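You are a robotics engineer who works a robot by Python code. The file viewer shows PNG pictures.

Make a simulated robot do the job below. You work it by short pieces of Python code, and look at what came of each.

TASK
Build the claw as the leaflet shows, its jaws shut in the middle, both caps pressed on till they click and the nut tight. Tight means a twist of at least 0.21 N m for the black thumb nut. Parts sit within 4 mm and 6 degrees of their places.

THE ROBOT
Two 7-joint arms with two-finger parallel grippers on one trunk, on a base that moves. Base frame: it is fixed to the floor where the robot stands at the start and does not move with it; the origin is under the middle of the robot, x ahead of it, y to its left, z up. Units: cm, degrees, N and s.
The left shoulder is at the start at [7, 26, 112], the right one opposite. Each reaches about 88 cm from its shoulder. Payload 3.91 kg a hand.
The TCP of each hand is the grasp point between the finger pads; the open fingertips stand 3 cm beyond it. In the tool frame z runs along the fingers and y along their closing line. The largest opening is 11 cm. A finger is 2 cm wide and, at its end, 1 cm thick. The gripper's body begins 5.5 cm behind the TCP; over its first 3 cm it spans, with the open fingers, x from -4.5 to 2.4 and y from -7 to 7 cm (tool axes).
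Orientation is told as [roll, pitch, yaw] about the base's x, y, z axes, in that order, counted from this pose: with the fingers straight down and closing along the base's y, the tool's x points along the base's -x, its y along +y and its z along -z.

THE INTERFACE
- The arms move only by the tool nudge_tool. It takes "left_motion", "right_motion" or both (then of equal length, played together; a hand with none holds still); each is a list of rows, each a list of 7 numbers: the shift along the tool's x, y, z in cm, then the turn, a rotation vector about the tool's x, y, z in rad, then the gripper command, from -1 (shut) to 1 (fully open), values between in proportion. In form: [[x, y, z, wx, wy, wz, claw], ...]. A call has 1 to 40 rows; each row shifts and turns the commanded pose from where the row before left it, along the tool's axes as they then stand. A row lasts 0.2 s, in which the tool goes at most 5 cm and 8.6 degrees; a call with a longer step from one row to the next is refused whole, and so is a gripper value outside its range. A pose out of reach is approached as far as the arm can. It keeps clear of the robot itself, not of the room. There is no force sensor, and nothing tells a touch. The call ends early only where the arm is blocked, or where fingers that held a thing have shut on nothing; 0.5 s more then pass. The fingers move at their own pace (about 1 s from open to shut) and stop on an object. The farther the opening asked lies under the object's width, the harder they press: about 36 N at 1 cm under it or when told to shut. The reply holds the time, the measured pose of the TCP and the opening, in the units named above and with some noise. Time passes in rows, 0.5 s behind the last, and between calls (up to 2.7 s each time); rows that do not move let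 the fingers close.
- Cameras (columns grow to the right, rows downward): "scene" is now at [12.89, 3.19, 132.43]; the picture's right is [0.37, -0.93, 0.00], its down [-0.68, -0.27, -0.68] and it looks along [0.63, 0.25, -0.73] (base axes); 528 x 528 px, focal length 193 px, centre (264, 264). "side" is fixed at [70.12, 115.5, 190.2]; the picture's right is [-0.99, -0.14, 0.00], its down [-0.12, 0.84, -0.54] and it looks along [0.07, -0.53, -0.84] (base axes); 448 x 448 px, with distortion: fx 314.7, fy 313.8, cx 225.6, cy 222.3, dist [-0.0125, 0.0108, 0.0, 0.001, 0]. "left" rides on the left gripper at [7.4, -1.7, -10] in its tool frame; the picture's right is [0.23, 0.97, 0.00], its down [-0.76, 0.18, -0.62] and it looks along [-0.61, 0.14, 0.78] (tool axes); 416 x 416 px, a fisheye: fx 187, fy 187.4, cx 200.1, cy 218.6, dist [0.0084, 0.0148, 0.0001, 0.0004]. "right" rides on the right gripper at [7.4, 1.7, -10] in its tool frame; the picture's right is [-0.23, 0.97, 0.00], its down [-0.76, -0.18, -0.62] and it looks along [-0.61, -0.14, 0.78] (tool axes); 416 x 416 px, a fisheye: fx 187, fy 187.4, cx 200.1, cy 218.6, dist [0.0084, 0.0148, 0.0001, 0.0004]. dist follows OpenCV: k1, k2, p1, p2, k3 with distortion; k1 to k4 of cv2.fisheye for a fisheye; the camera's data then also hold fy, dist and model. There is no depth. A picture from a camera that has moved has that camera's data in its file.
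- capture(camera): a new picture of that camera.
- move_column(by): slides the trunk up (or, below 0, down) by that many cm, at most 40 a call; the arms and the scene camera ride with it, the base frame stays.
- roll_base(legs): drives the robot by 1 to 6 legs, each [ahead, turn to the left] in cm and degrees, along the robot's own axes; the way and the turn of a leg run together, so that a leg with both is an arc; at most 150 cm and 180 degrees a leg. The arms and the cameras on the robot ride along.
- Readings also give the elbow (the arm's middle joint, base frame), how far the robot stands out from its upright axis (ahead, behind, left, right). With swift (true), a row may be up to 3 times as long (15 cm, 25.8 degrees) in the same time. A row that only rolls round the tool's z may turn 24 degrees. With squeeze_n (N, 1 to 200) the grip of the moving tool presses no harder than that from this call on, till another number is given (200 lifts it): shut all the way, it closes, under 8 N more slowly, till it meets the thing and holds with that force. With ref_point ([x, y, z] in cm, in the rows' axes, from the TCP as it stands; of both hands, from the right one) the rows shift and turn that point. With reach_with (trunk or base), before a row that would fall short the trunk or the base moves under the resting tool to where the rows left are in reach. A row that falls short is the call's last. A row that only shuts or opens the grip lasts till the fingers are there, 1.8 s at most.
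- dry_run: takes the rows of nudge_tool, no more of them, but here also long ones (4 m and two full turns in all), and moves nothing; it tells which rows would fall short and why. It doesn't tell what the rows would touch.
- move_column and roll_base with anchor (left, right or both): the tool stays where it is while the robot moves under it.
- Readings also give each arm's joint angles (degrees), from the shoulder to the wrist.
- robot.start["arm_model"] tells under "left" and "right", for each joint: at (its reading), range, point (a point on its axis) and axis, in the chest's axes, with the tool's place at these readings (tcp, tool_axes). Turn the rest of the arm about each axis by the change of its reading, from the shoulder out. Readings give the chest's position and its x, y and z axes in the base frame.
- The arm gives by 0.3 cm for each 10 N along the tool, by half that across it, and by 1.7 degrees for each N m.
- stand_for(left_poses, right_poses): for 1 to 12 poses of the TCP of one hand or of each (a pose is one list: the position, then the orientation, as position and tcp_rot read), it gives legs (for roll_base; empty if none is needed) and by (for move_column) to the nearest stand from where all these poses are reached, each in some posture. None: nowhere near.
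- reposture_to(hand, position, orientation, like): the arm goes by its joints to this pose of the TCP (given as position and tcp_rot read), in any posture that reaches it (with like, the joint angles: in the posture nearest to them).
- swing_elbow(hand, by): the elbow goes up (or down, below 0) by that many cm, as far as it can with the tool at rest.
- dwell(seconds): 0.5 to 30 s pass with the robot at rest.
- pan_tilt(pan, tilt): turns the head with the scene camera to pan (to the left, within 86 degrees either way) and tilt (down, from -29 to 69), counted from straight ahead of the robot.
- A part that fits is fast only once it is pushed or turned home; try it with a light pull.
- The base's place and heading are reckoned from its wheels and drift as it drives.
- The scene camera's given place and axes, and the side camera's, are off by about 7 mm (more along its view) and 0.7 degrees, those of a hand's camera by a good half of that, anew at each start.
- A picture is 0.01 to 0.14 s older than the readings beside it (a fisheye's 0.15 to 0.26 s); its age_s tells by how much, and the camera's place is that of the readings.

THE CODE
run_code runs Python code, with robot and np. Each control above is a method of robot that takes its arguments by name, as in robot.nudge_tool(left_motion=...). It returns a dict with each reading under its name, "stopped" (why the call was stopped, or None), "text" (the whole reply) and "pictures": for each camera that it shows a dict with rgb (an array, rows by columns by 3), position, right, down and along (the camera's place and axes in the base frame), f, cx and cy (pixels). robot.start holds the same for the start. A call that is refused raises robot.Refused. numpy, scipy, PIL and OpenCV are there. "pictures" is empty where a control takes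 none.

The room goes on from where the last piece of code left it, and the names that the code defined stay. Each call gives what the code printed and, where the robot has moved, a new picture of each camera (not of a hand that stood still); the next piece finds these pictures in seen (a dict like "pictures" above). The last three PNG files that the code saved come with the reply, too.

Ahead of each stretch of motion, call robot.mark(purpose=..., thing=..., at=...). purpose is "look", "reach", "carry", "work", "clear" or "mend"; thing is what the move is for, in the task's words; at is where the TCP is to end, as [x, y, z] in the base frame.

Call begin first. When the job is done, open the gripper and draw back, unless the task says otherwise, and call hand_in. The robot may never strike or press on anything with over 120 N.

Request:
begin()

```text
The code runs in /workdir/runs/start0.
clock: 0.0
left_position: [41.68, 47.52, 100.99]
left_tcp_rot: [0.0, 0.1, 0.1]
left_grip_width: 11.01
left_joint angles: [-21.0, 131.1, 15.0, 114.9, -62.2, 29.2, 135.5]
left_elbow: [18.72, 53.85, 134.69]
right_position: [33.98, -36.66, 110.48]
right_tcp_rot: [0.0, 0.0, -0.1]
right_grip_width: 11.01
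right_joint angles: [-6.8, 135.8, 31.2, 132.8, -65.7, 44.2, 158.9]
right_elbow: [12.89, -51.27, 139.94]
trunk travel left (down, up): [-63.0, 31.0]
robot x, y, heading: [0.36, 0.17, 0.1]
stands out: [47.1, 28.4, 62.3, 59.2]
chest position: [0.1, 0.04, 112.1]
chest axes: [[1.0, 0.0, -0.0001], [0.0, 1.0, 0.0], [0.0001, 0.0, 1.0]]
head pan, tilt: [21.9, 47.3]
at 0 s; pictures: scene, right, left, side
```

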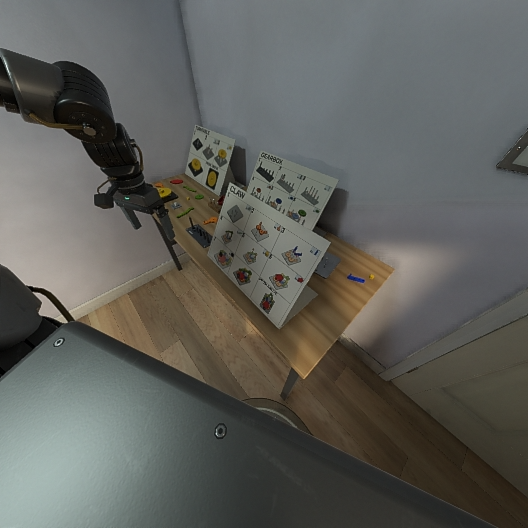

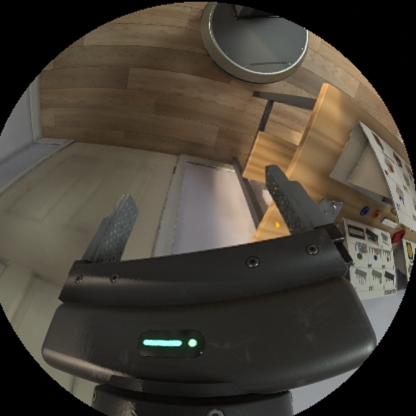

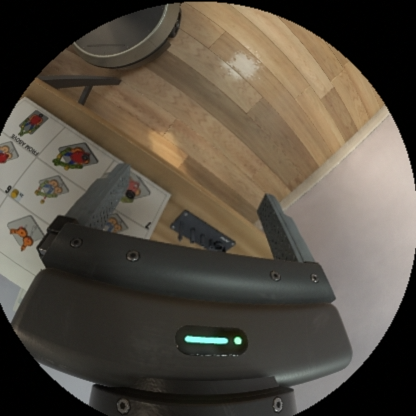

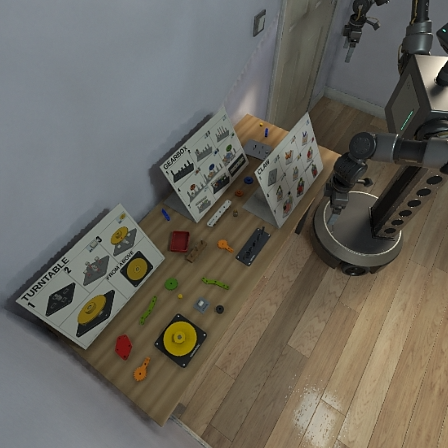

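```python
import cv2, numpy as np
from PIL import Image
print(robot.start.keys())
print(robot.start['text'])
P=robot.start['pictures']
for k,v in P.items():
    print(k,{a:(b if a!='rgb' else b.shape) for a,b in v.items()})
def crop(p,box,s,name):
    im=p['rgb'] if isinstance(p,dict) else p
    x0,y0,x1,y1=box
    c=cv2.resize(im[y0:y1,x0:x1],None,fx=s,fy=s,interpolation=cv2.INTER_CUBIC)
    Image.fromarray(c).save(name)
crop(P['scene'],(140,110,400,350),4,'a.png')
crop(P['side'],(80,100,350,400),4,'b.png')
print(robot.start['arm_model'])
print([m for m in dir(robot) if not m.startswith('_')])
```

```text
dict_keys(['stopped', 'text', 'clock', 'left_position', 'left_tcp_rot', 'left_grip_width', 'left_joint angles', 'left_elbow', 'right_position', 'right_tcp_rot', 'right_grip_width', 'right_joint angles', 'right_elbow', 'trunk travel left (down, up)', 'robot x, y, heading', 'stands out', 'chest position', 'chest axes', 'head pan, tilt', 'pictures', 'arm_model'])
clock: 0.0
left_position: [41.68, 47.52, 100.99]
left_tcp_rot: [0.0, 0.1, 0.1]
left_grip_width: 11.01
left_joint angles: [-21.0, 131.1, 15.0, 114.9, -62.2, 29.2, 135.5]
left_elbow: [18.72, 53.85, 134.69]
right_position: [33.98, -36.66, 110.48]
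right_tcp_rot: [0.0, 0.0, -0.1]
right_grip_width: 11.01
right_joint angles: [-6.8, 135.8, 31.2, 132.8, -65.7, 44.2, 158.9]
right_elbow: [12.89, -51.27, 139.94]
trunk travel left (down, up): [-63.0, 31.0]
robot x, y, heading: [0.36, 0.17, 0.1]
stands out: [47.1, 28.4, 62.3, 59.2]
chest position: [0.1, 0.04, 112.1]
chest axes: [[1.0, 0.0, -0.0001], [0.0, 1.0, 0.0], [0.0001, 0.0, 1.0]]
head pan, tilt: [21.9, 47.3]
scene {'position': array([ 12.89,   3.19, 132.43]), 'right': array([ 0.3734, -0.9277,  0.    ]), 'down': array([-0.6816, -0.2744, -0.6783]), 'along': array([ 0.6293,  0.2533, -0.7348]), 'f': 192.9, 'cx': 264.0, 'cy': 264.0, 'age_s': 0.046, 'rgb': (528, 528, 3)}
right {'position': array([ 26.81, -34.93, 120.4 ]), 'right': array([2.274e-01, 9.738e-01, 8.000e-04]), 'down': array([ 0.7617, -0.1784,  0.6228]), 'along': array([ 0.6067, -0.141 , -0.7824]), 'f': 187.0, 'cx': 200.1, 'cy': 218.6, 'fy': 187.4, 'dist': array([0.0084, 0.0148, 0.0001, 0.0004]), 'model': 'fisheye', 'age_s': 0.181, 'rgb': (416, 416, 3)}
left {'position': array([ 34.36,  45.86, 111.04]), 'right': array([-2.267e-01,  9.739e-01, -7.000e-04]), 'down': array([0.7622, 0.1779, 0.6224]), 'along': array([ 0.6063,  0.1405, -0.7827]), 'f': 187.0, 'cx': 200.1, 'cy': 218.6, 'fy': 187.4, 'dist': array([0.0084, 0.0148, 0.0001, 0.0004]), 'model': 'fisheye', 'age_s': 0.237, 'rgb': (416, 416, 3)}
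side {'position': array([ 70.12, 115.5 , 190.2 ]), 'right': array([-0.9904, -0.1384,  0.    ]), 'down': array([-0.1168,  0.836 , -0.5361]), 'along': array([ 0.0742, -0.531 , -0.8441]), 'f': 314.7, 'cx': 225.6, 'cy': 222.3, 'fy': 313.8, 'dist': array([-0.0125,  0.0108,  0.    ,  0.001 ,  0.    ]), 'model': 'radial', 'age_s': 0.076, 'rgb': (448, 448, 3)}
{'left': {'at': [-20.98, 131.09, 15.02, 114.89, -62.24, 29.2, 135.48], 'range': [[-66.0, 170.0], [-23.0, 147.0], [-147.0, 147.0], [2.0, 144.0], [-84.0, 84.0], [-115.0, 115.0], [-172.0, 172.0]], 'point': [[6.99, 18.77, 0.01], [6.99, 26.01, 0.01], [9.66, 34.57, 6.98], [18.9, 54.0, 22.73], [38.99, 44.95, 14.81], [41.69, 47.6, 8.04], [41.69, 47.6, 2.54]], 'axis': [[0.0, -1.0, 0.0], [0.9338, 0.0, -0.3579], [-0.2353, -0.7536, -0.6138], [-0.0185, 0.6349, -0.7724], [-0.6224, -0.6119, -0.4881], [-0.7011, 0.7131, -0.0001], [-0.0002, -0.0001, 1.0]], 'slides': [False, False, False, False, False, False, False], 'tcp': [41.7, 47.61, -10.96], 'tool_axes': [[-1.0, 0.0, -0.0002], [0.0, 1.0, 0.0001], [0.0002, 0.0001, -1.0]]}, 'right': {'at': [-6.84, 135.83, 31.2, 132.75, -65.66, 44.18, 158.86], 'range': [[-66.0, 170.0], [-23.0, 147.0], [-147.0, 147.0], [2.0, 144.0], [-84.0, 84.0], [-115.0, 115.0], [-172.0, 172.0]], 'point': [[6.99, -18.78, 0.01], [6.99, -26.02, 0.01], [7.96, -33.93, 8.09], [12.98, -51.24, 27.75], [28.92, -34.73, 23.07], [33.96, -36.68, 17.51], [33.96, -36.68, 12.01]], 'axis': [[0.0, -1.0, 0.0], [-0.9929, 0.0, 0.1189], [0.0853, -0.6969, 0.7121], [-0.4435, 0.6135, 0.6534], [0.6683, -0.2595, 0.6972], [0.3614, 0.9324, 0.0006], [0.0006, 0.0004, -1.0]], 'slides': [False, False, False, False, False, False, False], 'tcp': [33.97, -36.67, -1.49], 'tool_axes': [[-1.0, 0.0008, -0.0006], [0.0008, 1.0, 0.0004], [0.0006, 0.0004, -1.0]]}}
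['Refused', 'start']
at 0 s; pictures: a.png, b.png
```

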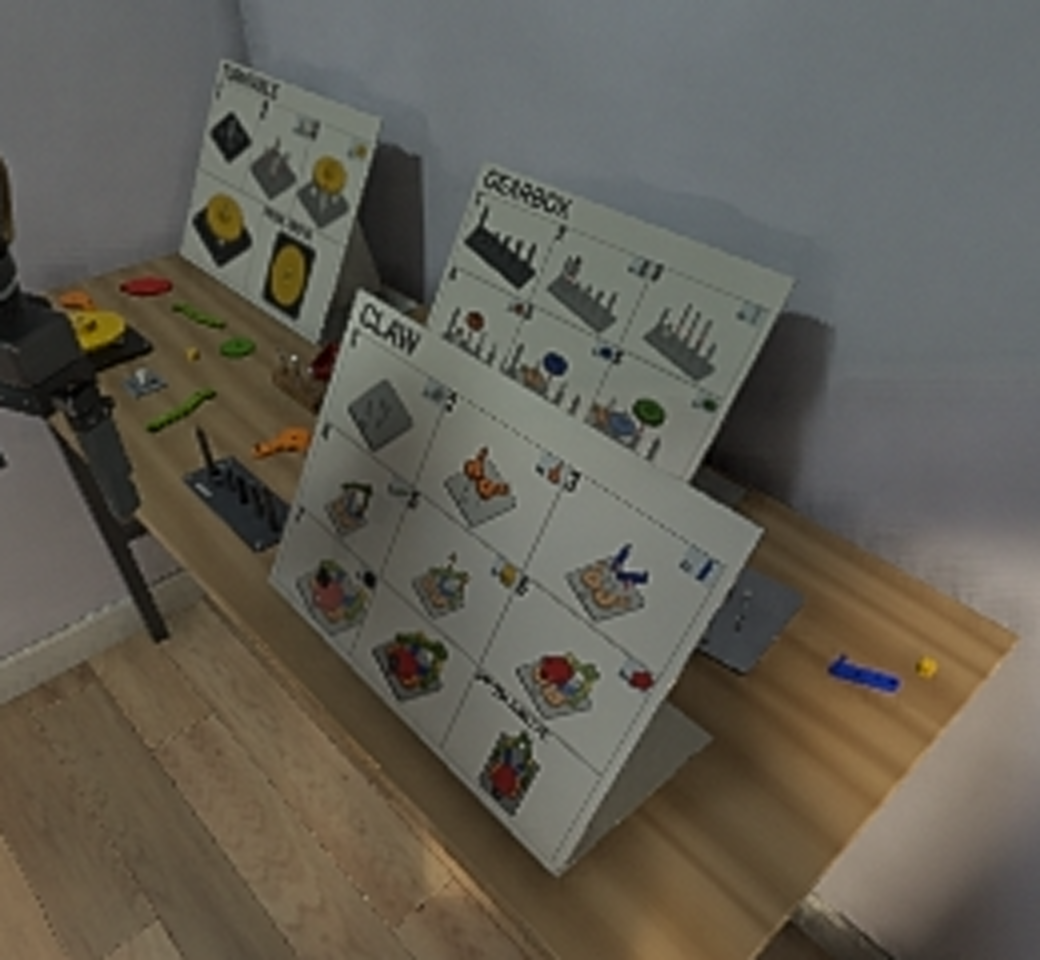

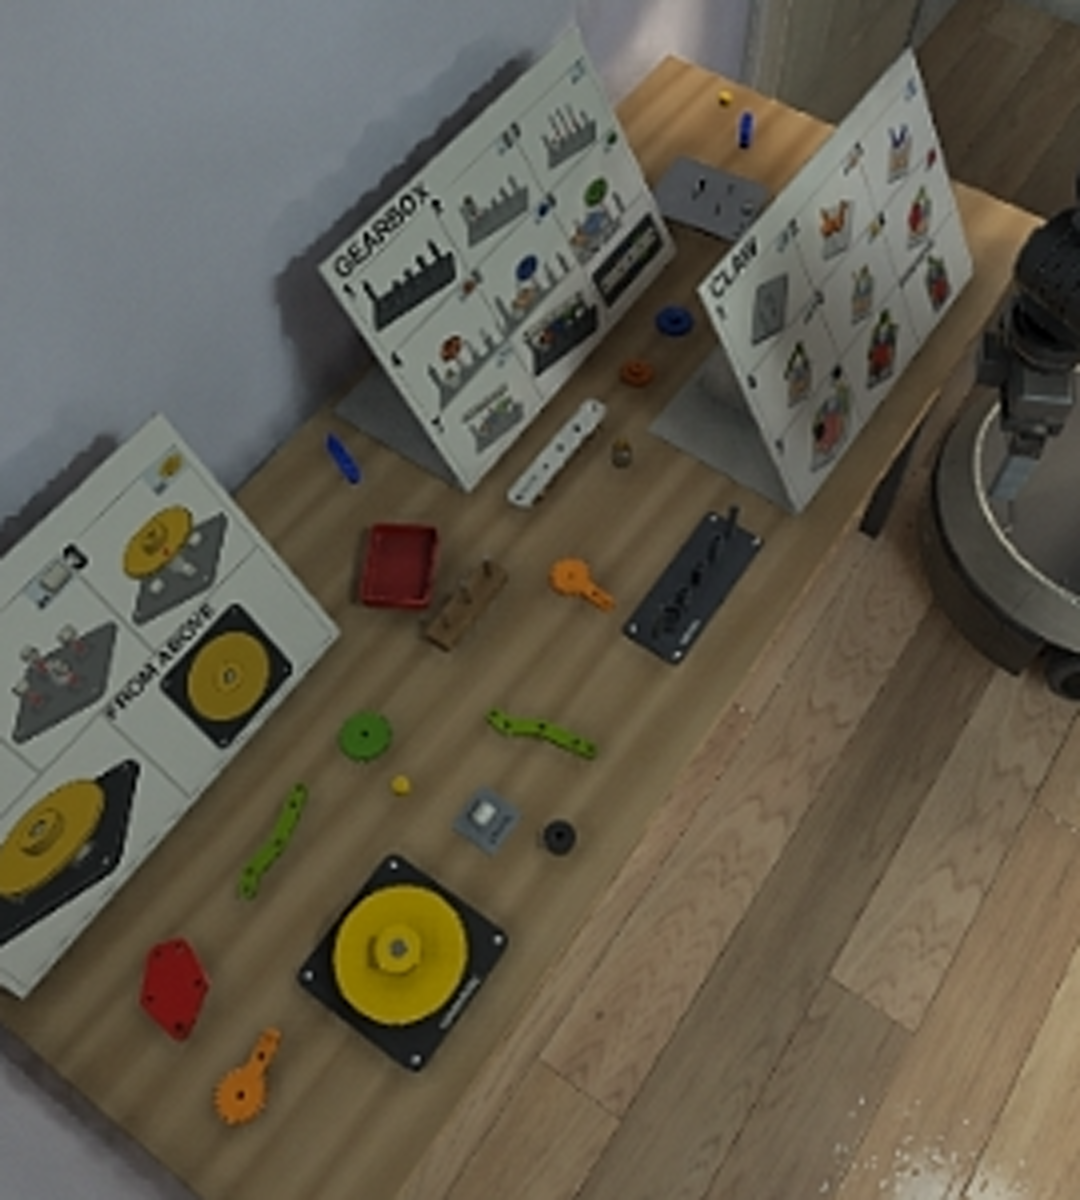

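```python
from scipy.spatial.transform import Rotation as Rot
from scipy.optimize import least_squares
np.set_printoptions(precision=2,suppress=True,linewidth=150)
def camR(p): 
    R=np.array([p['right'],p['down'],p['along']]).T
    u,s,vt=np.linalg.svd(R); return u@vt
def Kmat(p): return np.array([[p['f'],0,p['cx']],[0,p.get('fy',p['f']),p['cy']],[0,0,1.]])
def rays(p,uv):
    uv=np.asarray(uv,float).reshape(-1,2)
    m=p.get('model')
    x=(uv[:,0]-p['cx'])/p['f']; y=(uv[:,1]-p['cy'])/p.get('fy',p['f'])
    if m=='fisheye':
        k=p['dist']; td=np.hypot(x,y); t=td.copy()
        for _ in range(20):
            t=t-(t*(1+k[0]*t**2+k[1]*t**4+k[2]*t**6+k[3]*t**8)-td)/(1+3*k[0]*t**2+5*k[1]*t**4+7*k[2]*t**6+9*k[3]*t**8)
        s=np.sin(t)/np.maximum(td,1e-12)
        d=np.stack([x*s,y*s,np.cos(t)],1)
    elif m=='radial':
        q=cv2.undistortPoints(uv.reshape(-1,1,2),Kmat(p),np.array(p['dist'],float)).reshape(-1,2)
        d=np.c_[q,np.ones(len(q))]
    else: d=np.stack([x,y,np.ones_like(x)],1)
    d/=np.linalg.norm(d,axis=1,keepdims=True)
    return d@camR(p).T
def proj(p,X):
    X=np.asarray(X,float).reshape(-1,3)
    c=(X-p['position'])@camR(p)
    m=p.get('model')
    if m=='fisheye':
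        k=p['dist']; r=np.hypot(c[:,0],c[:,1]); t=np.arctan2(r,c[:,2])
        td=t*(1+k[0]*t**2+k[1]*t**4+k[2]*t**6+k[3]*t**8); s=td/np.maximum(r,1e-12)
        x=c[:,0]*s;y=c[:,1]*s
    else:
        z=np.where(c[:,2]>1e-6,c[:,2],1e-6)
        x=c[:,0]/z;y=c[:,1]/z
        if m=='radial':
            k1,k2,p1,p2,k3=p['dist']; r2=x*x+y*y; f=1+k1*r2+k2*r2*r2+k3*r2**3
            x,y=x*f+2*p1*x*y+p2*(r2+2*x*x), y*f+p1*(r2+2*y*y)+2*p2*x*y
    return np.stack([x*p['f']+p['cx'],y*p.get('fy',p['f'])+p['cy']],1)
def onz(p,uv,z):
    d=rays(p,uv); t=(z-p['position'][2])/d[:,2]
    return p['position']+d*t[:,None]
def tri(obs):
    A=np.zeros((3,3));b=np.zeros(3)
    for p,uv in obs:
        d=rays(p,uv)[0];M=np.eye(3)-np.outer(d,d);A+=M;b+=M@p['position']
    X=np.linalg.solve(A,b)
    return X,[np.round(proj(p,X)[0]-uv,1) for p,uv in obs]
def cap(cam,n=1):
    ims=[];ps=[]
    for i in range(n):
        r=robot.capture(camera=cam);p=r['pictures'][cam];ims.append(p['rgb'].astype(float));ps.append(p)
    q=dict(p);q['rgbf']=np.mean(ims,0);q['rgb']=np.clip(q['rgbf']+.5,0,255).astype(np.uint8)
    for k in ('position','right','down','along'): q[k]=np.mean([x[k] for x in ps],0)
    q['read']={k:v for k,v in r.items() if k!='pictures'}
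    return q
import time
t=time.time()
sc0=cap('scene',6);sd0=cap('side',6)
print(time.time()-t, sc0['read']['text'])
A=lambda x,y:(140+(x+.5)/4-.5,110+(y+.5)/4-.5)
B=lambda x,y:(80+(x+.5)/4-.5,100+(y+.5)/4-.5)
pairs={'cap1':((927,667),(725,98)),'cap2':((193,355),(401,785)),'tablecorner':((1017,636),(668,56)),'greengear':((237,347),(365,735)),
'clawTL':((357,290),(697,285)),'clawTR':((765,530),(911,46)),'clawBL':((269,580),(797,513)),'clawBR':((557,876),(973,272)),
'gbTL':((484,163),(318,263)),'gbTR':((797,279),(575,26)),'red':((146,287),(175,987)),'ttTL':((222,60),(-300,855)),'ttTR':((382,119),(160,413))}
for k,(a,b) in pairs.items(): print(k,*tri([(sc0,A(*a)),(sd0,B(*b))]))
crop(sc0,(200,175,340,335),7,'a.png')
crop(sd0,(230,105,340,235),8,'b.png')
```

```text
4.3378400802612305 taken
cap1 [ 69.61 -17.29  77.94] [array([ 2.5, -1.7]), array([0.7, 1.9])]
cap2 [91.22 79.89 78.12] [array([ 1.7, -1.1]), array([2.1, 2.3])]
tablecorner [ 78.   -25.69  77.  ] [array([ 2.6, -1.7]), array([0.6, 2. ])]
greengear [95.62 75.64 78.05] [array([ 1.6, -1.2]), array([2. , 2.4])]
clawTL [ 69.98  38.36 103.3 ] [array([ 2.2, -2. ]), array([1.5, 2.3])]
clawTR [ 51.01   1.18 103.02] [array([ 2. , -1.6]), array([0.5, 1.3])]
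clawBL [56.81 45.05 77.75] [array([ 1.9, -1.3]), array([1.7, 1.5])]
clawBR [37.94  8.01 77.55] [array([ 1.6, -1.3]), array([0.9, 0.9])]
gbTL [104.69  40.92 103.39] [array([ 1.8, -2.2]), array([1.4, 3. ])]
gbTR [ 86.51   3.64 103.23] [array([ 2., -2.]), array([0.5, 2.1])]
red [106.13  99.93  78.3 ] [array([ 1.7, -1.1]), array([2.6, 2.9])]
ttTL [134.55  99.16 102.56] [array([ 0.4, -0.4]), array([0.8, 1. ])]
ttTR [113.79  59.11 103.6 ] [array([ 1.2, -1.4]), array([1.3, 2.3])]
at 0 s; pictures: a.png, b.png
```

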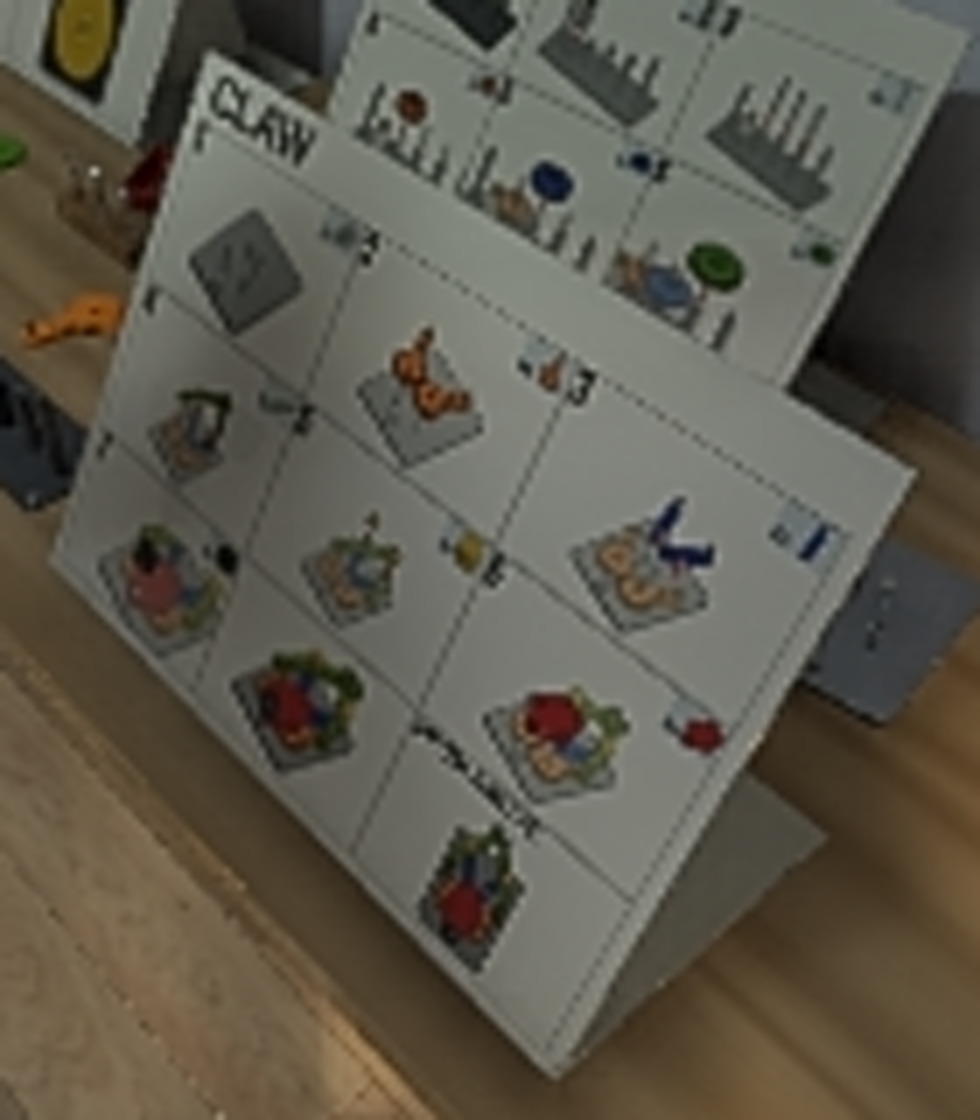

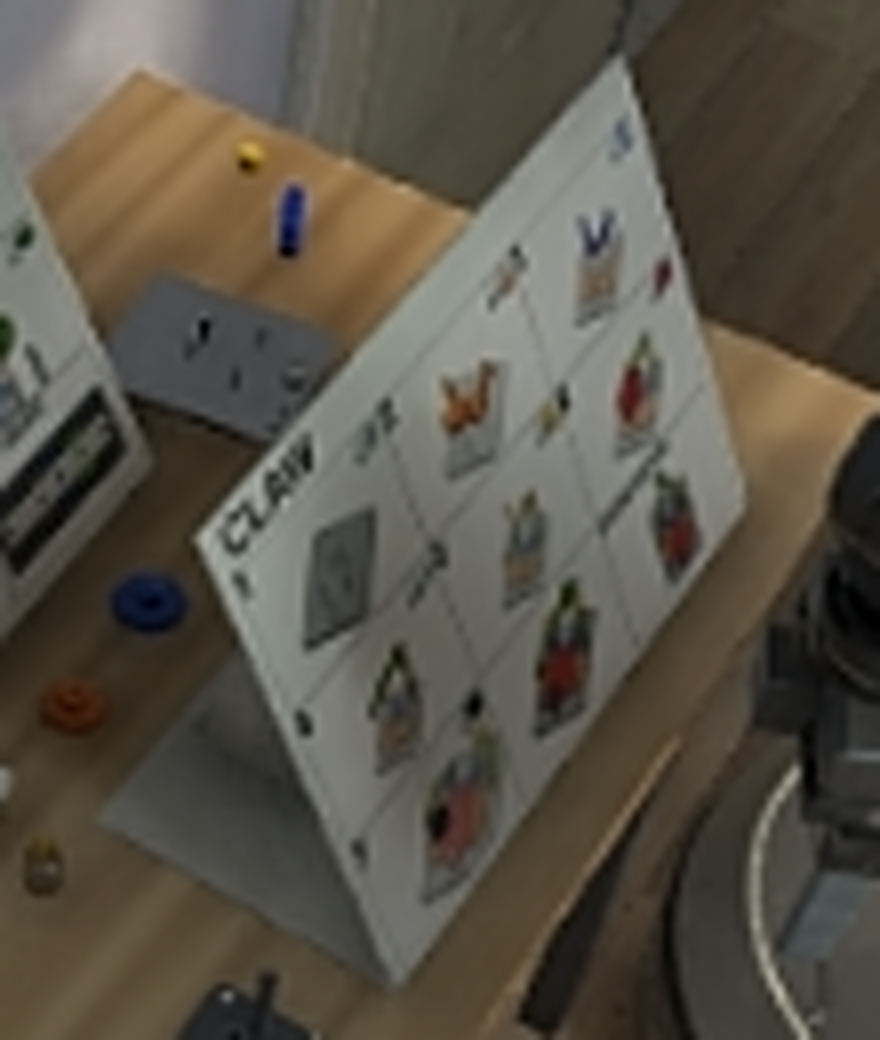

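```python
def planeview(p,O,ex,ey,w,h,ppc,interp=cv2.INTER_CUBIC):
    # image cols along ex, rows along ey
    W=int(w*ppc);H=int(h*ppc)
    u,v=np.meshgrid((np.arange(W)+.5)/ppc,(np.arange(H)+.5)/ppc)
    X=np.asarray(O,float)+u[...,None]*np.asarray(ex,float)+v[...,None]*np.asarray(ey,float)
    uv=proj(p,X.reshape(-1,3)).reshape(H,W,2).astype(np.float32)
    return cv2.remap(p['rgb'],uv[...,0],uv[...,1],interp)
def ortho(p,z,x0,x1,y0,y1,ppc,grid=10,gain=1.0):
    # up = +x, left = +y
    im=planeview(p,[x1,y1,z],[0,-1,0],[-1,0,0],y1-y0,x1-x0,ppc)
    im=np.clip(im.astype(float)*gain,0,255).astype(np.uint8).copy()
    if grid:
        for x in np.arange(np.ceil(x0/grid)*grid,x1+1e-6,grid):
            r=int((x1-x)*ppc);cv2.putText(im,'%g'%x,(2,r-2),0,.4,(0,255,255),1)
            for y in np.arange(np.ceil(y0/grid)*grid,y1+1e-6,grid):
                c=int((y1-y)*ppc);cv2.drawMarker(im,(c,r),(0,255,255),cv2.MARKER_CROSS,5,1)
        for y in np.arange(np.ceil(y0/grid)*grid,y1+1e-6,grid):
            cv2.putText(im,'%g'%y,(int((y1-y)*ppc)+2,12),0,.4,(0,255,255),1)
    return im
def save(im,n): Image.fromarray(np.ascontiguousarray(im)).save(n)
save(ortho(sd0,77,10,150,-40,130,7,gain=1.3),'a.png')
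save(ortho(sc0,77,10,150,-40,130,7,gain=1.3),'b.png')
src=np.float32([A(357,290),A(765,530),A(557,876),A(269,580)])
Hm=cv2.getPerspectiveTransform(src,np.float32([[0,0],[1260,0],[1260,891],[0,891]]))
save(np.clip(cv2.warpPerspective(sc0['rgb'],Hm,(1260,891),flags=cv2.INTER_CUBIC)*1.8,0,255).astype(np.uint8),'c.png')
```

```text
at 0 s; pictures: a.png, b.png, c.png
```

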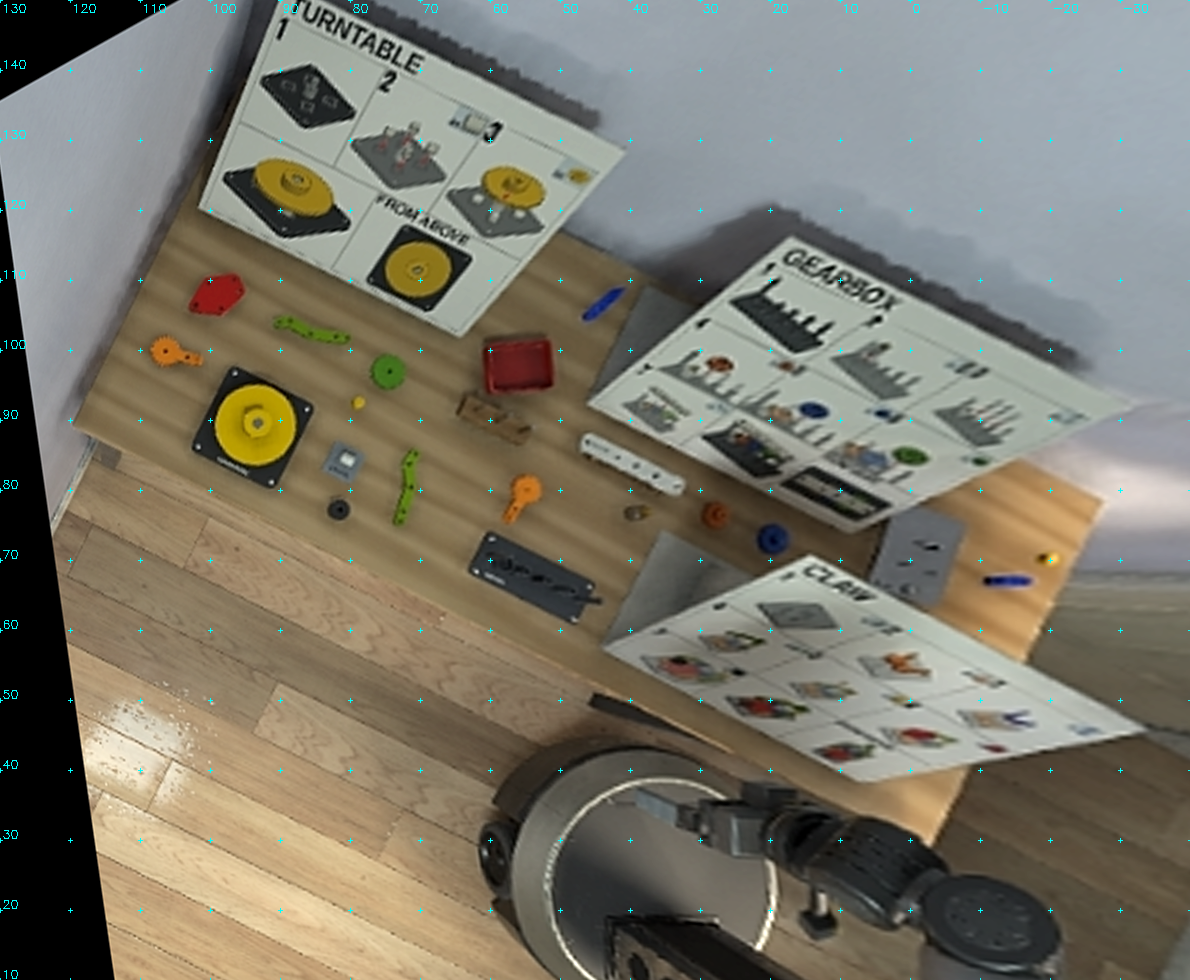

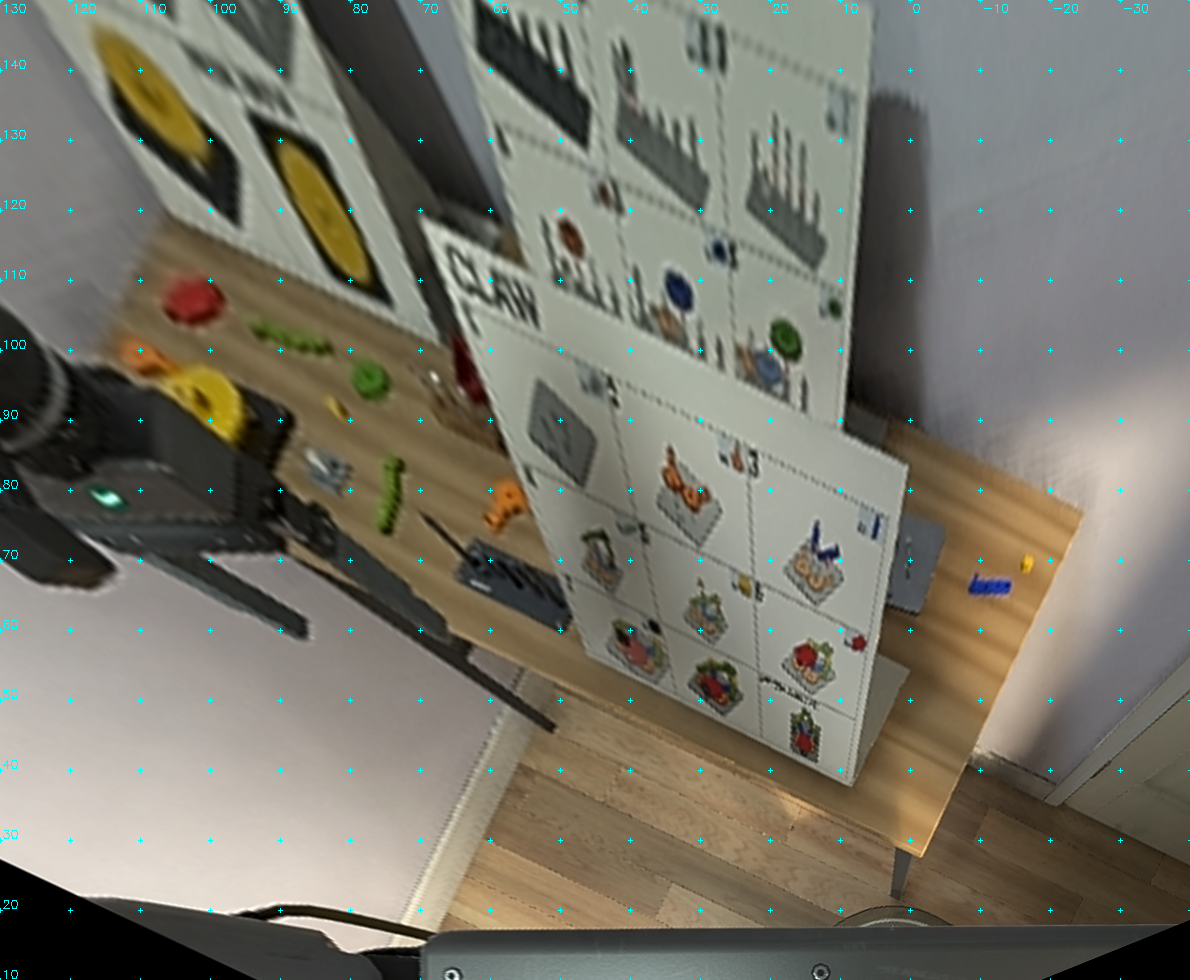

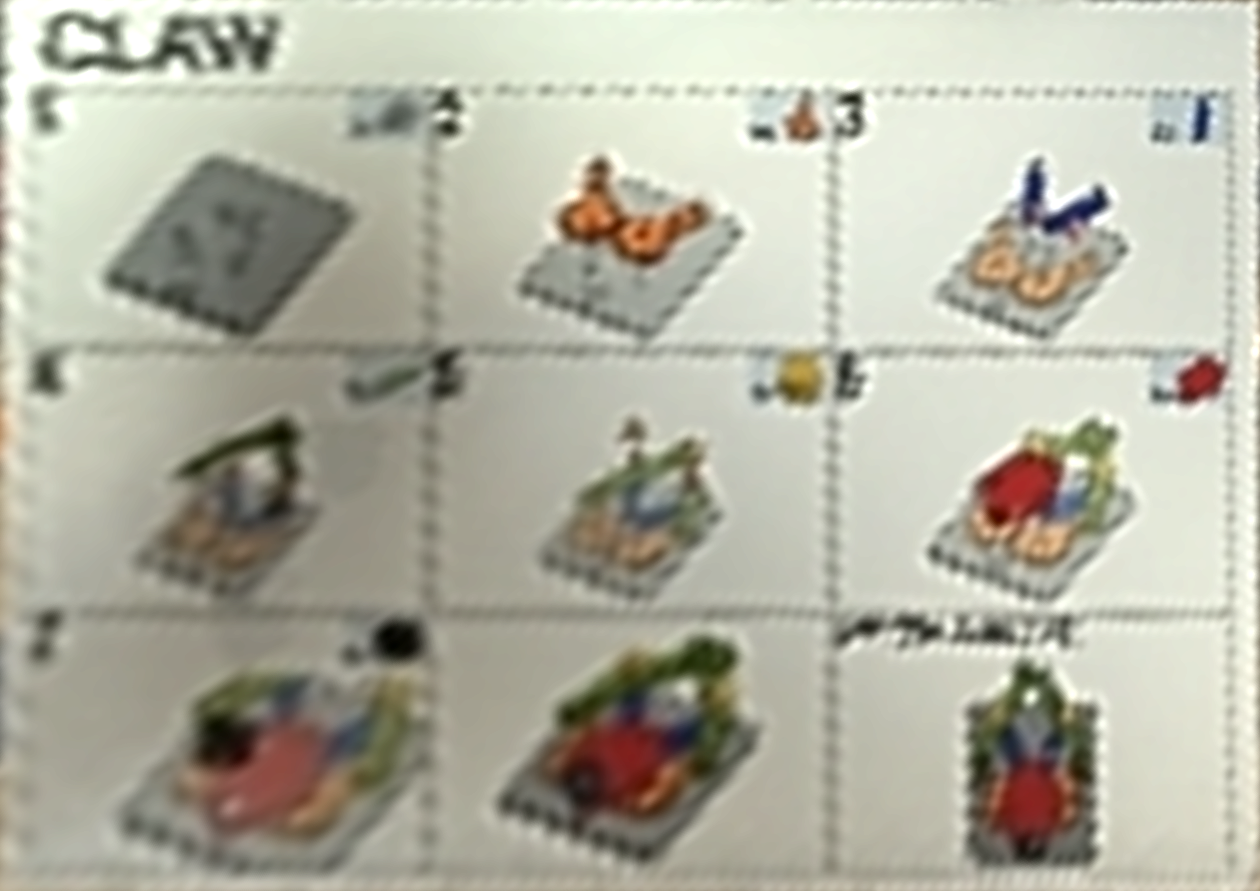

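```python
g=lambda im,k=1.6:np.clip(255*(im/255.)**(1/k),0,255).astype(np.uint8)
crop(g(sd0['rgb']),(270,0,448,300),4,'a.png')
l0=cap('left',4);r0=cap('right',4)
crop(g(l0['rgb'],1.3),(0,0,416,416),2.5,'b.png')
crop(g(r0['rgb'],1.3),(0,0,416,416),2.5,'c.png')
```

```text
at 0 s; pictures: a.png, b.png, c.png
```

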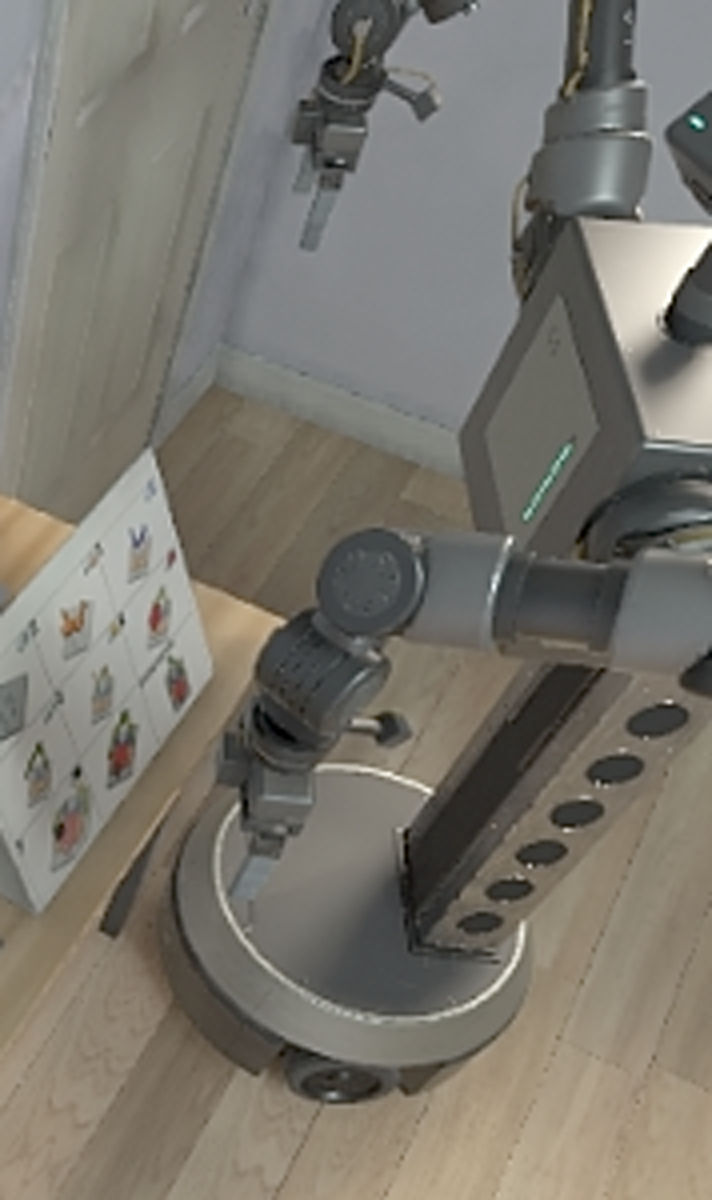

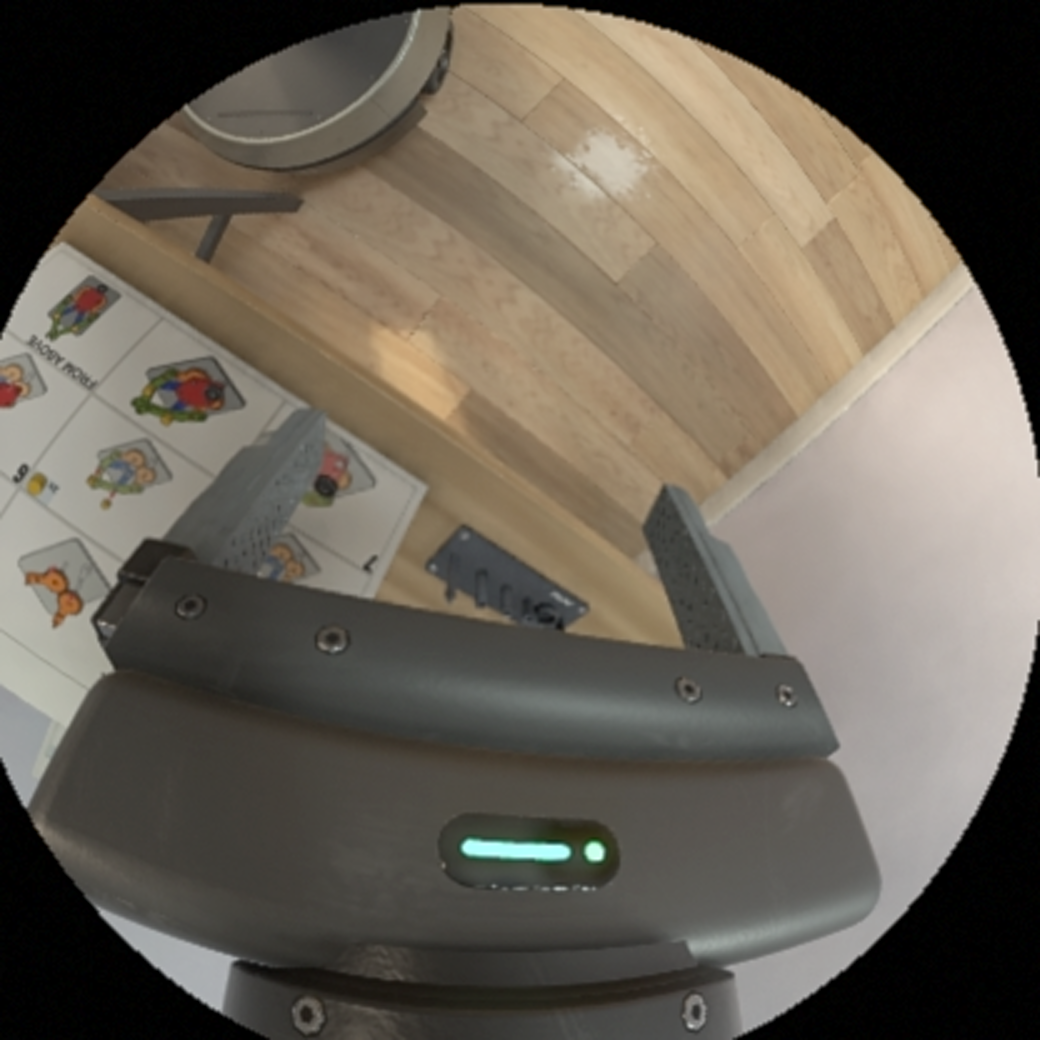

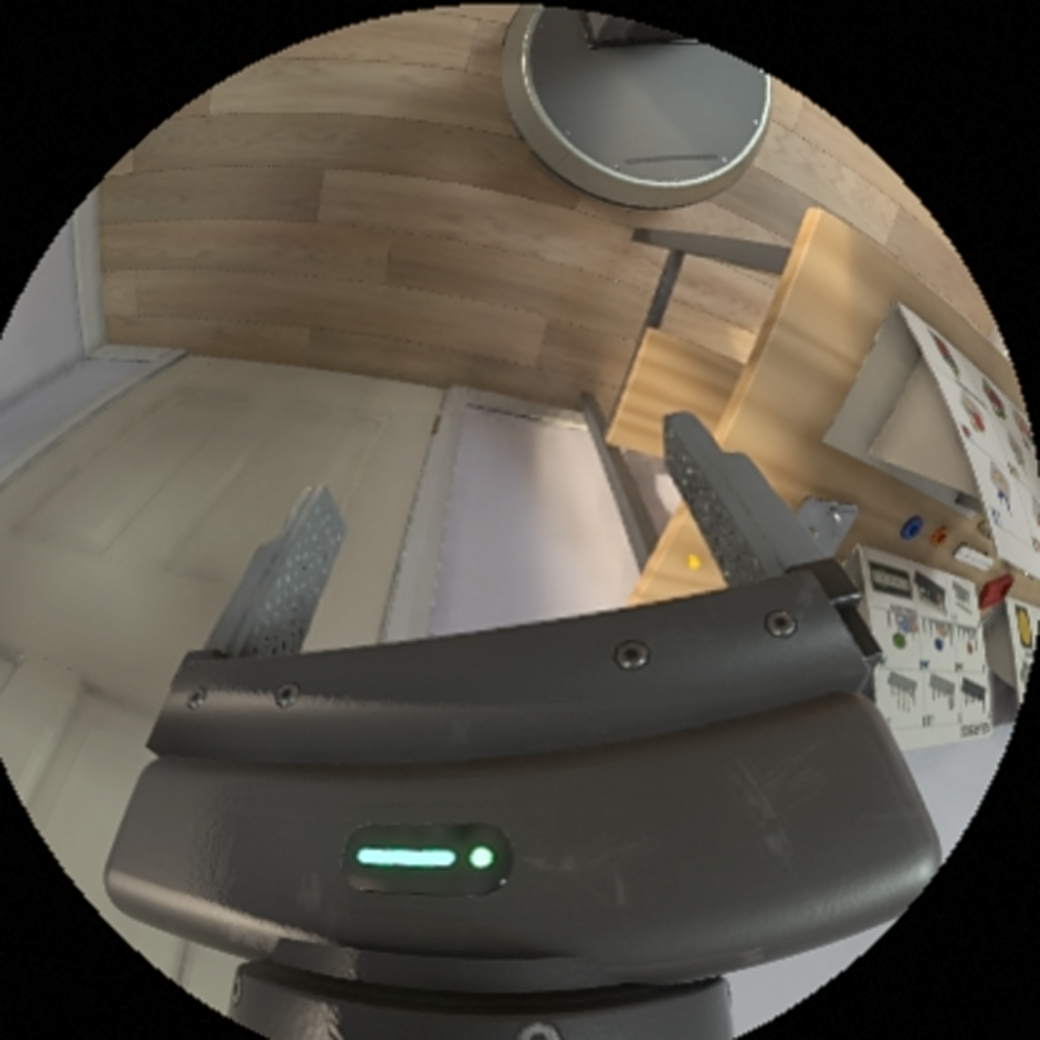

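```python
TL=np.array([69.98,38.36,103.3]);TR=np.array([51.01,1.18,103.02]);BL=np.array([56.81,45.05,77.75])
ex=(TR-TL)/np.linalg.norm(TR-TL);ey=(BL-TL)/np.linalg.norm(BL-TL)
save(g(planeview(l0,TL-2*ex-2*ey,ex,ey,46,34,28),1.4),'a.png')
C=lambda x,y:((x+.5)/2.5-.5,(y+.5)/2.5-.5)
print('leg foot',tri([(l0,C(300,205)),(r0,C(635,236))]), onz(r0,C(635,236),0),onz(l0,C(300,205),0),onz(sc0,(284,399),0))
print('stretcher',tri([(l0,C(222,214)),(r0,C(677,252))]))
print('table corner',tri([(sc0,(303,377)),(r0,C(810,209))]))
print('claw BR',tri([(sc0,A(557,876)),(r0,C(900,302)),(l0,C(63,241))]))
print('claw BL',tri([(sc0,A(269,580)),(l0,C(428,486))]))
for z in (10,15,20,25,30): print(z,onz(r0,[C(650,328),C(608,441)],z))
print('foot corner',onz(r0,C(823,440),77),onz(sc0,A(712,738),77))
print('wall base',onz(r0,[C(470,395),C(590,420),C(100,345),C(100,210)],0))
print('left wall base',onz(l0,[C(700,505),C(960,265)],0))
im=np.hstack([ortho(sd0,77.5,58,82,-22,10,18,5,1.5),ortho(sc0,77.5,58,82,-22,10,18,5,1.5)])
save(im,'b.png')
save(ortho(sd0,77.5,70,115,38,112,16,10,1.5),'c.png')
```

```text
leg foot (array([34.45, -2.16, -3.68]), [array([ 0.1, -0.6]), array([0.1, 0.6])]) [[33.84 -3.1   0.  ]] [[34.84 -0.66  0.  ]] [[33.8  -0.63  0.  ]]
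stretcher (array([36.35, -3.22, 29.75]), [array([ 0.1, -0.7]), array([0. , 0.7])])
table corner (array([28.28, -2.01, 72.82]), [array([0.1, 3. ]), array([1.1, 2.4])])
claw BR (array([37.24,  8.04, 76.83]), [array([0.6, 1.9]), array([1.2, 0.1]), array([0.4, 1.8])])
claw BL (array([54.72, 44.44, 78.89]), [array([-0.3,  0.5]), array([-0.4,  1. ])])
10 [[ 55.67  -5.14  10.  ]
 [ 84.1  -19.29  10.  ]]
15 [[ 54.36  -6.49  15.  ]
 [ 81.5  -20.    15.  ]]
20 [[ 53.05  -7.84  20.  ]
 [ 78.91 -20.7   20.  ]]
25 [[ 51.74  -9.19  25.  ]
 [ 76.31 -21.41  25.  ]]
30 [[ 50.44 -10.54  30.  ]
 [ 73.72 -22.12  30.  ]]
foot corner [[53.44 -2.24 77.  ]] [[54.21  0.06 77.  ]]
wall base [[  67.37  -52.87    0.  ]
 [  81.75  -22.17    0.  ]
 [  12.03 -161.34    0.  ]
 [ -24.12 -139.37   -0.  ]]
left wall base [[ 91.04 120.33   0.  ]
 [-11.49 171.75   0.  ]]
at 0 s; pictures: a.png, b.png, c.png
```

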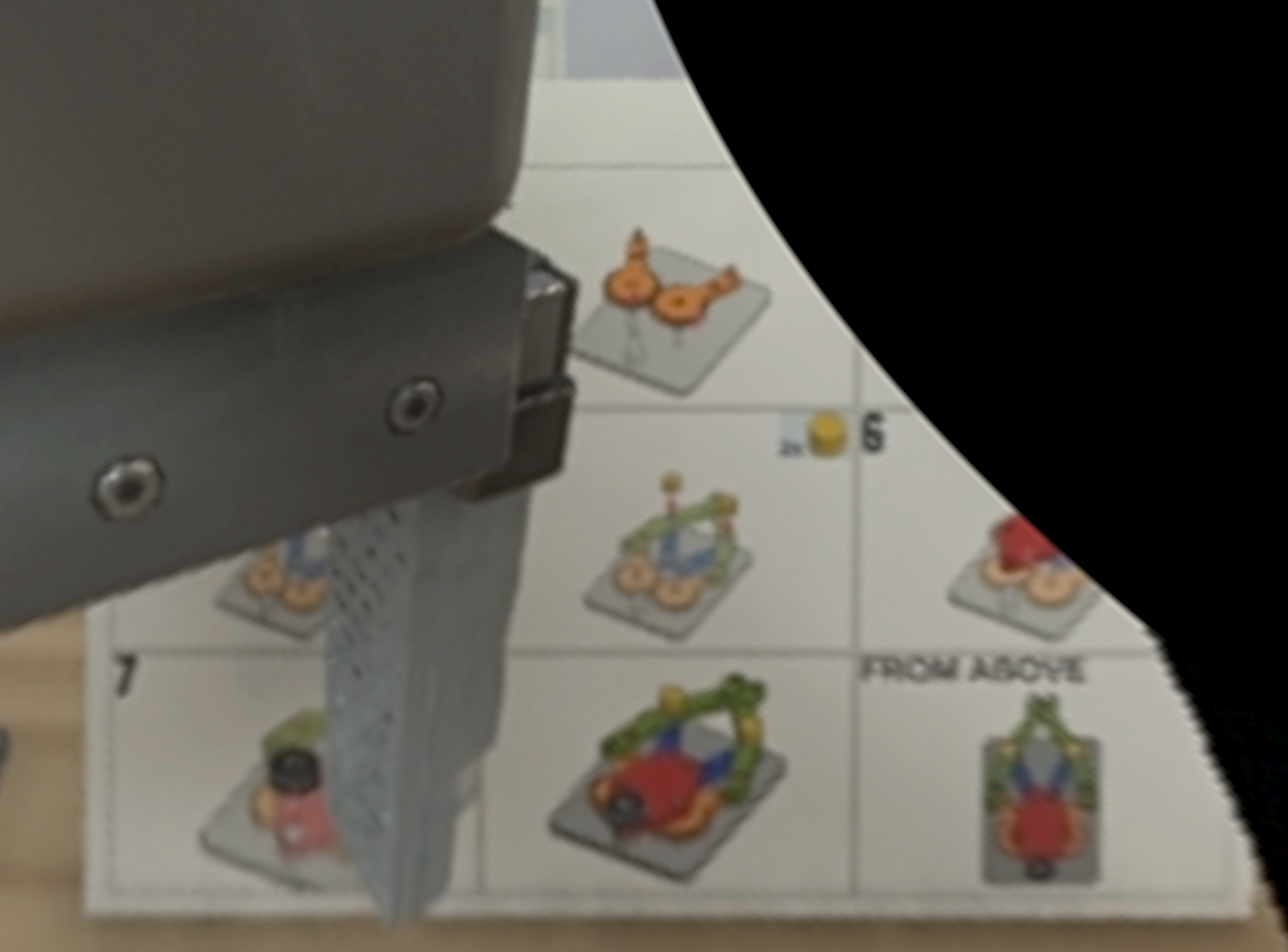

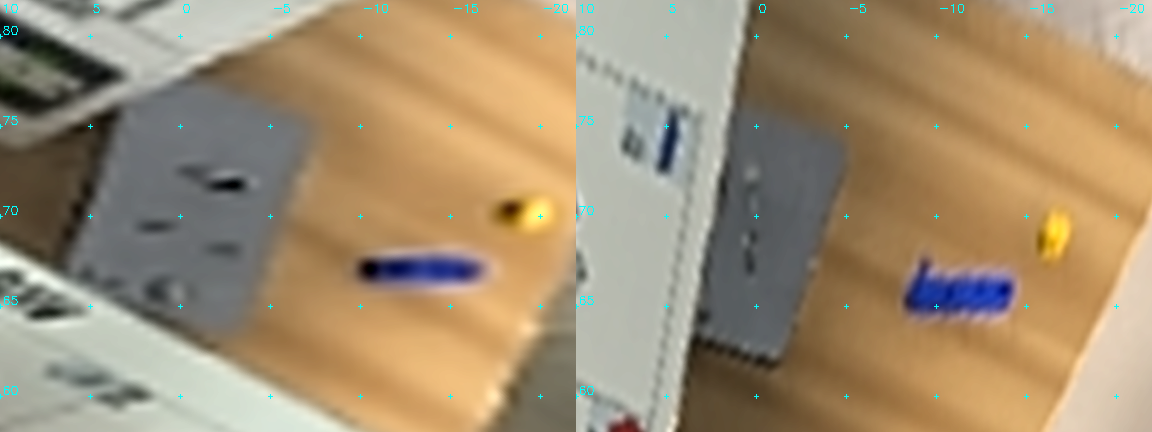

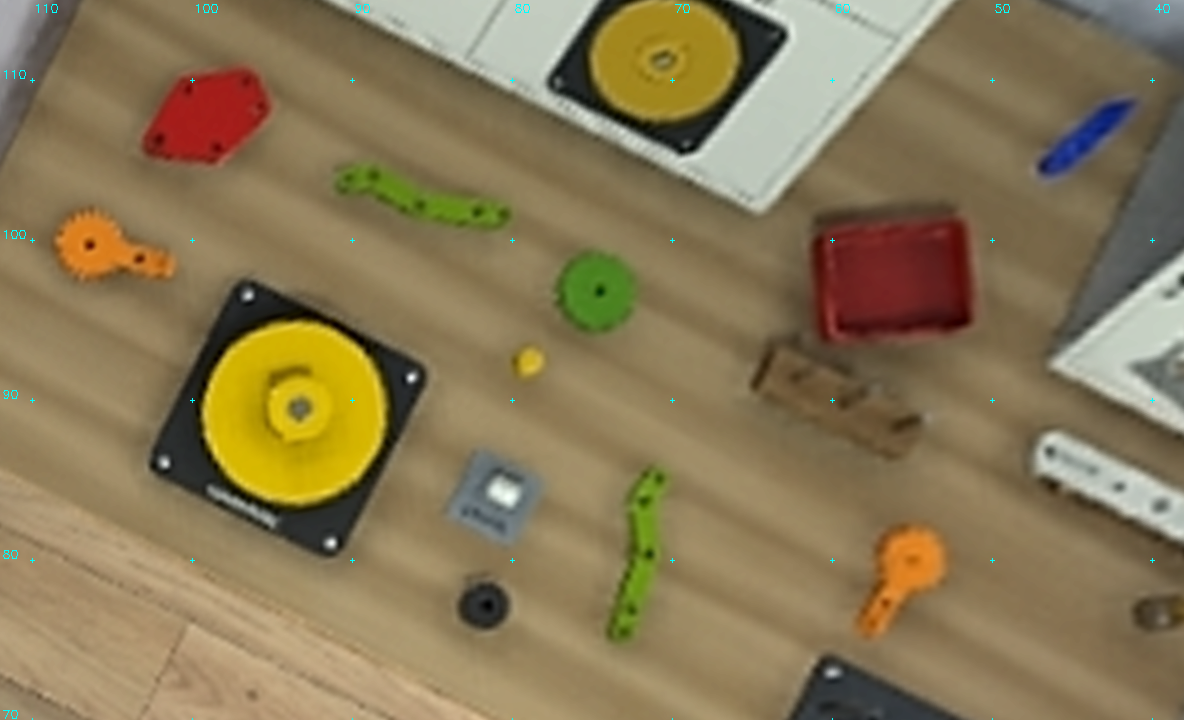

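```python
r=robot.capture(camera='left');print({k:v for k,v in r.items() if k!='pictures'})
for i in range(5):
    p=robot.capture(camera='left')['pictures']['left'];print(p['position'],np.round(p['right']*100,2),np.round(p['along']*100,2))
D=lambda x,y:(270+(x+.5)/4-.5,(y+.5)/4-.5)
print('chest TFL',tri([(sc0,(75,322)),(sd0,D(645,440))]))
def ony(p,uv,y):
    d=rays(p,uv); t=(y-p['position'][1])/d[:,1]; return p['position']+d*t[:,None]
print('chest far',ony(sd0,[D(580,220),D(460,435)],-18))
print('wheel',onz(sd0,[D(340,1085),D(290,1075),D(392,1085)],8))
R0=np.array([[-1,0,0],[0,1,0],[0,0,-1.]])
def Rrpy(rpy): return Rot.from_euler('xyz',rpy,degrees=True).as_matrix()@R0
def rpyR(R): return Rot.from_matrix(R@R0.T).as_euler('xyz',degrees=True)
AM=robot.start['arm_model']
def fk(h,q):
    m=AM[h];R=np.eye(3);t=np.zeros(3);pts=[]
    for i in range(7):
        a=np.array(m['axis'][i]);a=a/np.linalg.norm(a);p=np.array(m['point'][i])
        pts.append(R@p+t)
        Ri=Rot.from_rotvec(a*np.radians(q[i]-m['at'][i])).as_matrix()
        t=t+R@(p-Ri@p);R=R@Ri
    return R@np.array(m['tcp'])+t,R@np.array(m['tool_axes']).T,np.array(pts)
th=np.radians(-26.7);TO=np.array([28.5,-1.5,0]);RT=Rot.from_euler('z',th).as_matrix()
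t2b=lambda v:TO+np.asarray(v,float)@RT.T
b2t=lambda v:(np.asarray(v,float)-TO)@RT
def rows_between(poses,grips):
    rows=[]
    for (p0,Ra),(p1,Rb),gq in zip(poses[:-1],poses[1:],grips):
        rows.append([float(x) for x in np.r_[Ra.T@(p1-p0),Rot.from_matrix(Ra.T@Rb).as_rotvec(),gq]])
    return rows
pL=np.array(robot.start['left_position']);RL=Rrpy(robot.start['left_tcp_rot'])
nl=np.cross(ey,ex);nl/=np.linalg.norm(nl);print(nl)
for tilt in (25,35,45,60):
    R=Rrpy([0,-tilt,-26.7])
    pt=TL+25*ex+22*ey
    tipoff=R@np.array([-7.4-1,1.7,13])
    dist=4-tipoff@nl
    cam=pt+nl*dist+(60-tilt)/35*-4*ey
    tcp=cam+R@np.array([-7.4,1.7,10])
    print(tilt,dist,tcp,b2t(tcp),robot.dry_run(left_motion=rows_between([(pL,RL),(tcp,R)],[1]))['text'])
```

```text
{'stopped': None, 'text': 'taken', 'taken': ''}
[ 34.36  45.86 111.04] [-22.67  97.39  -0.07] [ 60.63  14.05 -78.27]
[ 34.36  45.86 111.04] [-22.67  97.39  -0.07] [ 60.63  14.05 -78.27]
[ 34.36  45.86 111.04] [-22.67  97.39  -0.07] [ 60.63  14.05 -78.27]
[ 34.36  45.86 111.04] [-22.67  97.39  -0.07] [ 60.63  14.05 -78.27]
[ 34.36  45.86 111.04] [-22.67  97.39  -0.07] [ 60.63  14.05 -78.27]
chest TFL (array([ 13.52,  16.91, 120.58]), [array([-2.5,  1. ]), array([-0.4, -0. ])])
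chest far [[ 12.44 -18.   120.18]
 [ 13.42 -18.    94.48]]
wheel [[ 1.3  25.46  8.  ]
 [ 8.95 24.81  8.  ]
 [-6.76 24.34  8.  ]]
[-0.77  0.39  0.5 ]
25 19.464530314022177 [46.08 24.38 91.36] [ 4.08 31.02 91.36] every row is in reach
35 19.327888850133967 [46.45 24.2  92.29] [ 4.49 31.02 92.29] every row is in reach
45 18.725431860072472 [46.85 23.99 93.1 ] [ 4.94 31.02 93.1 ] every row is in reach
60 16.992127043353946 [47.48 23.68 94.  ] [ 5.64 31.02 94.  ] left hand would fall short: row 1 (row 1: joint 4 at its end (1 is at the shoulder); short by 5.2 cm and 13.0 degrees; the last pose is in reach with the trunk moved by 5.0 cm; with reach_with the robot looks for a place from which the rows are in reach)
at 0 s; pictures: scene, side
```

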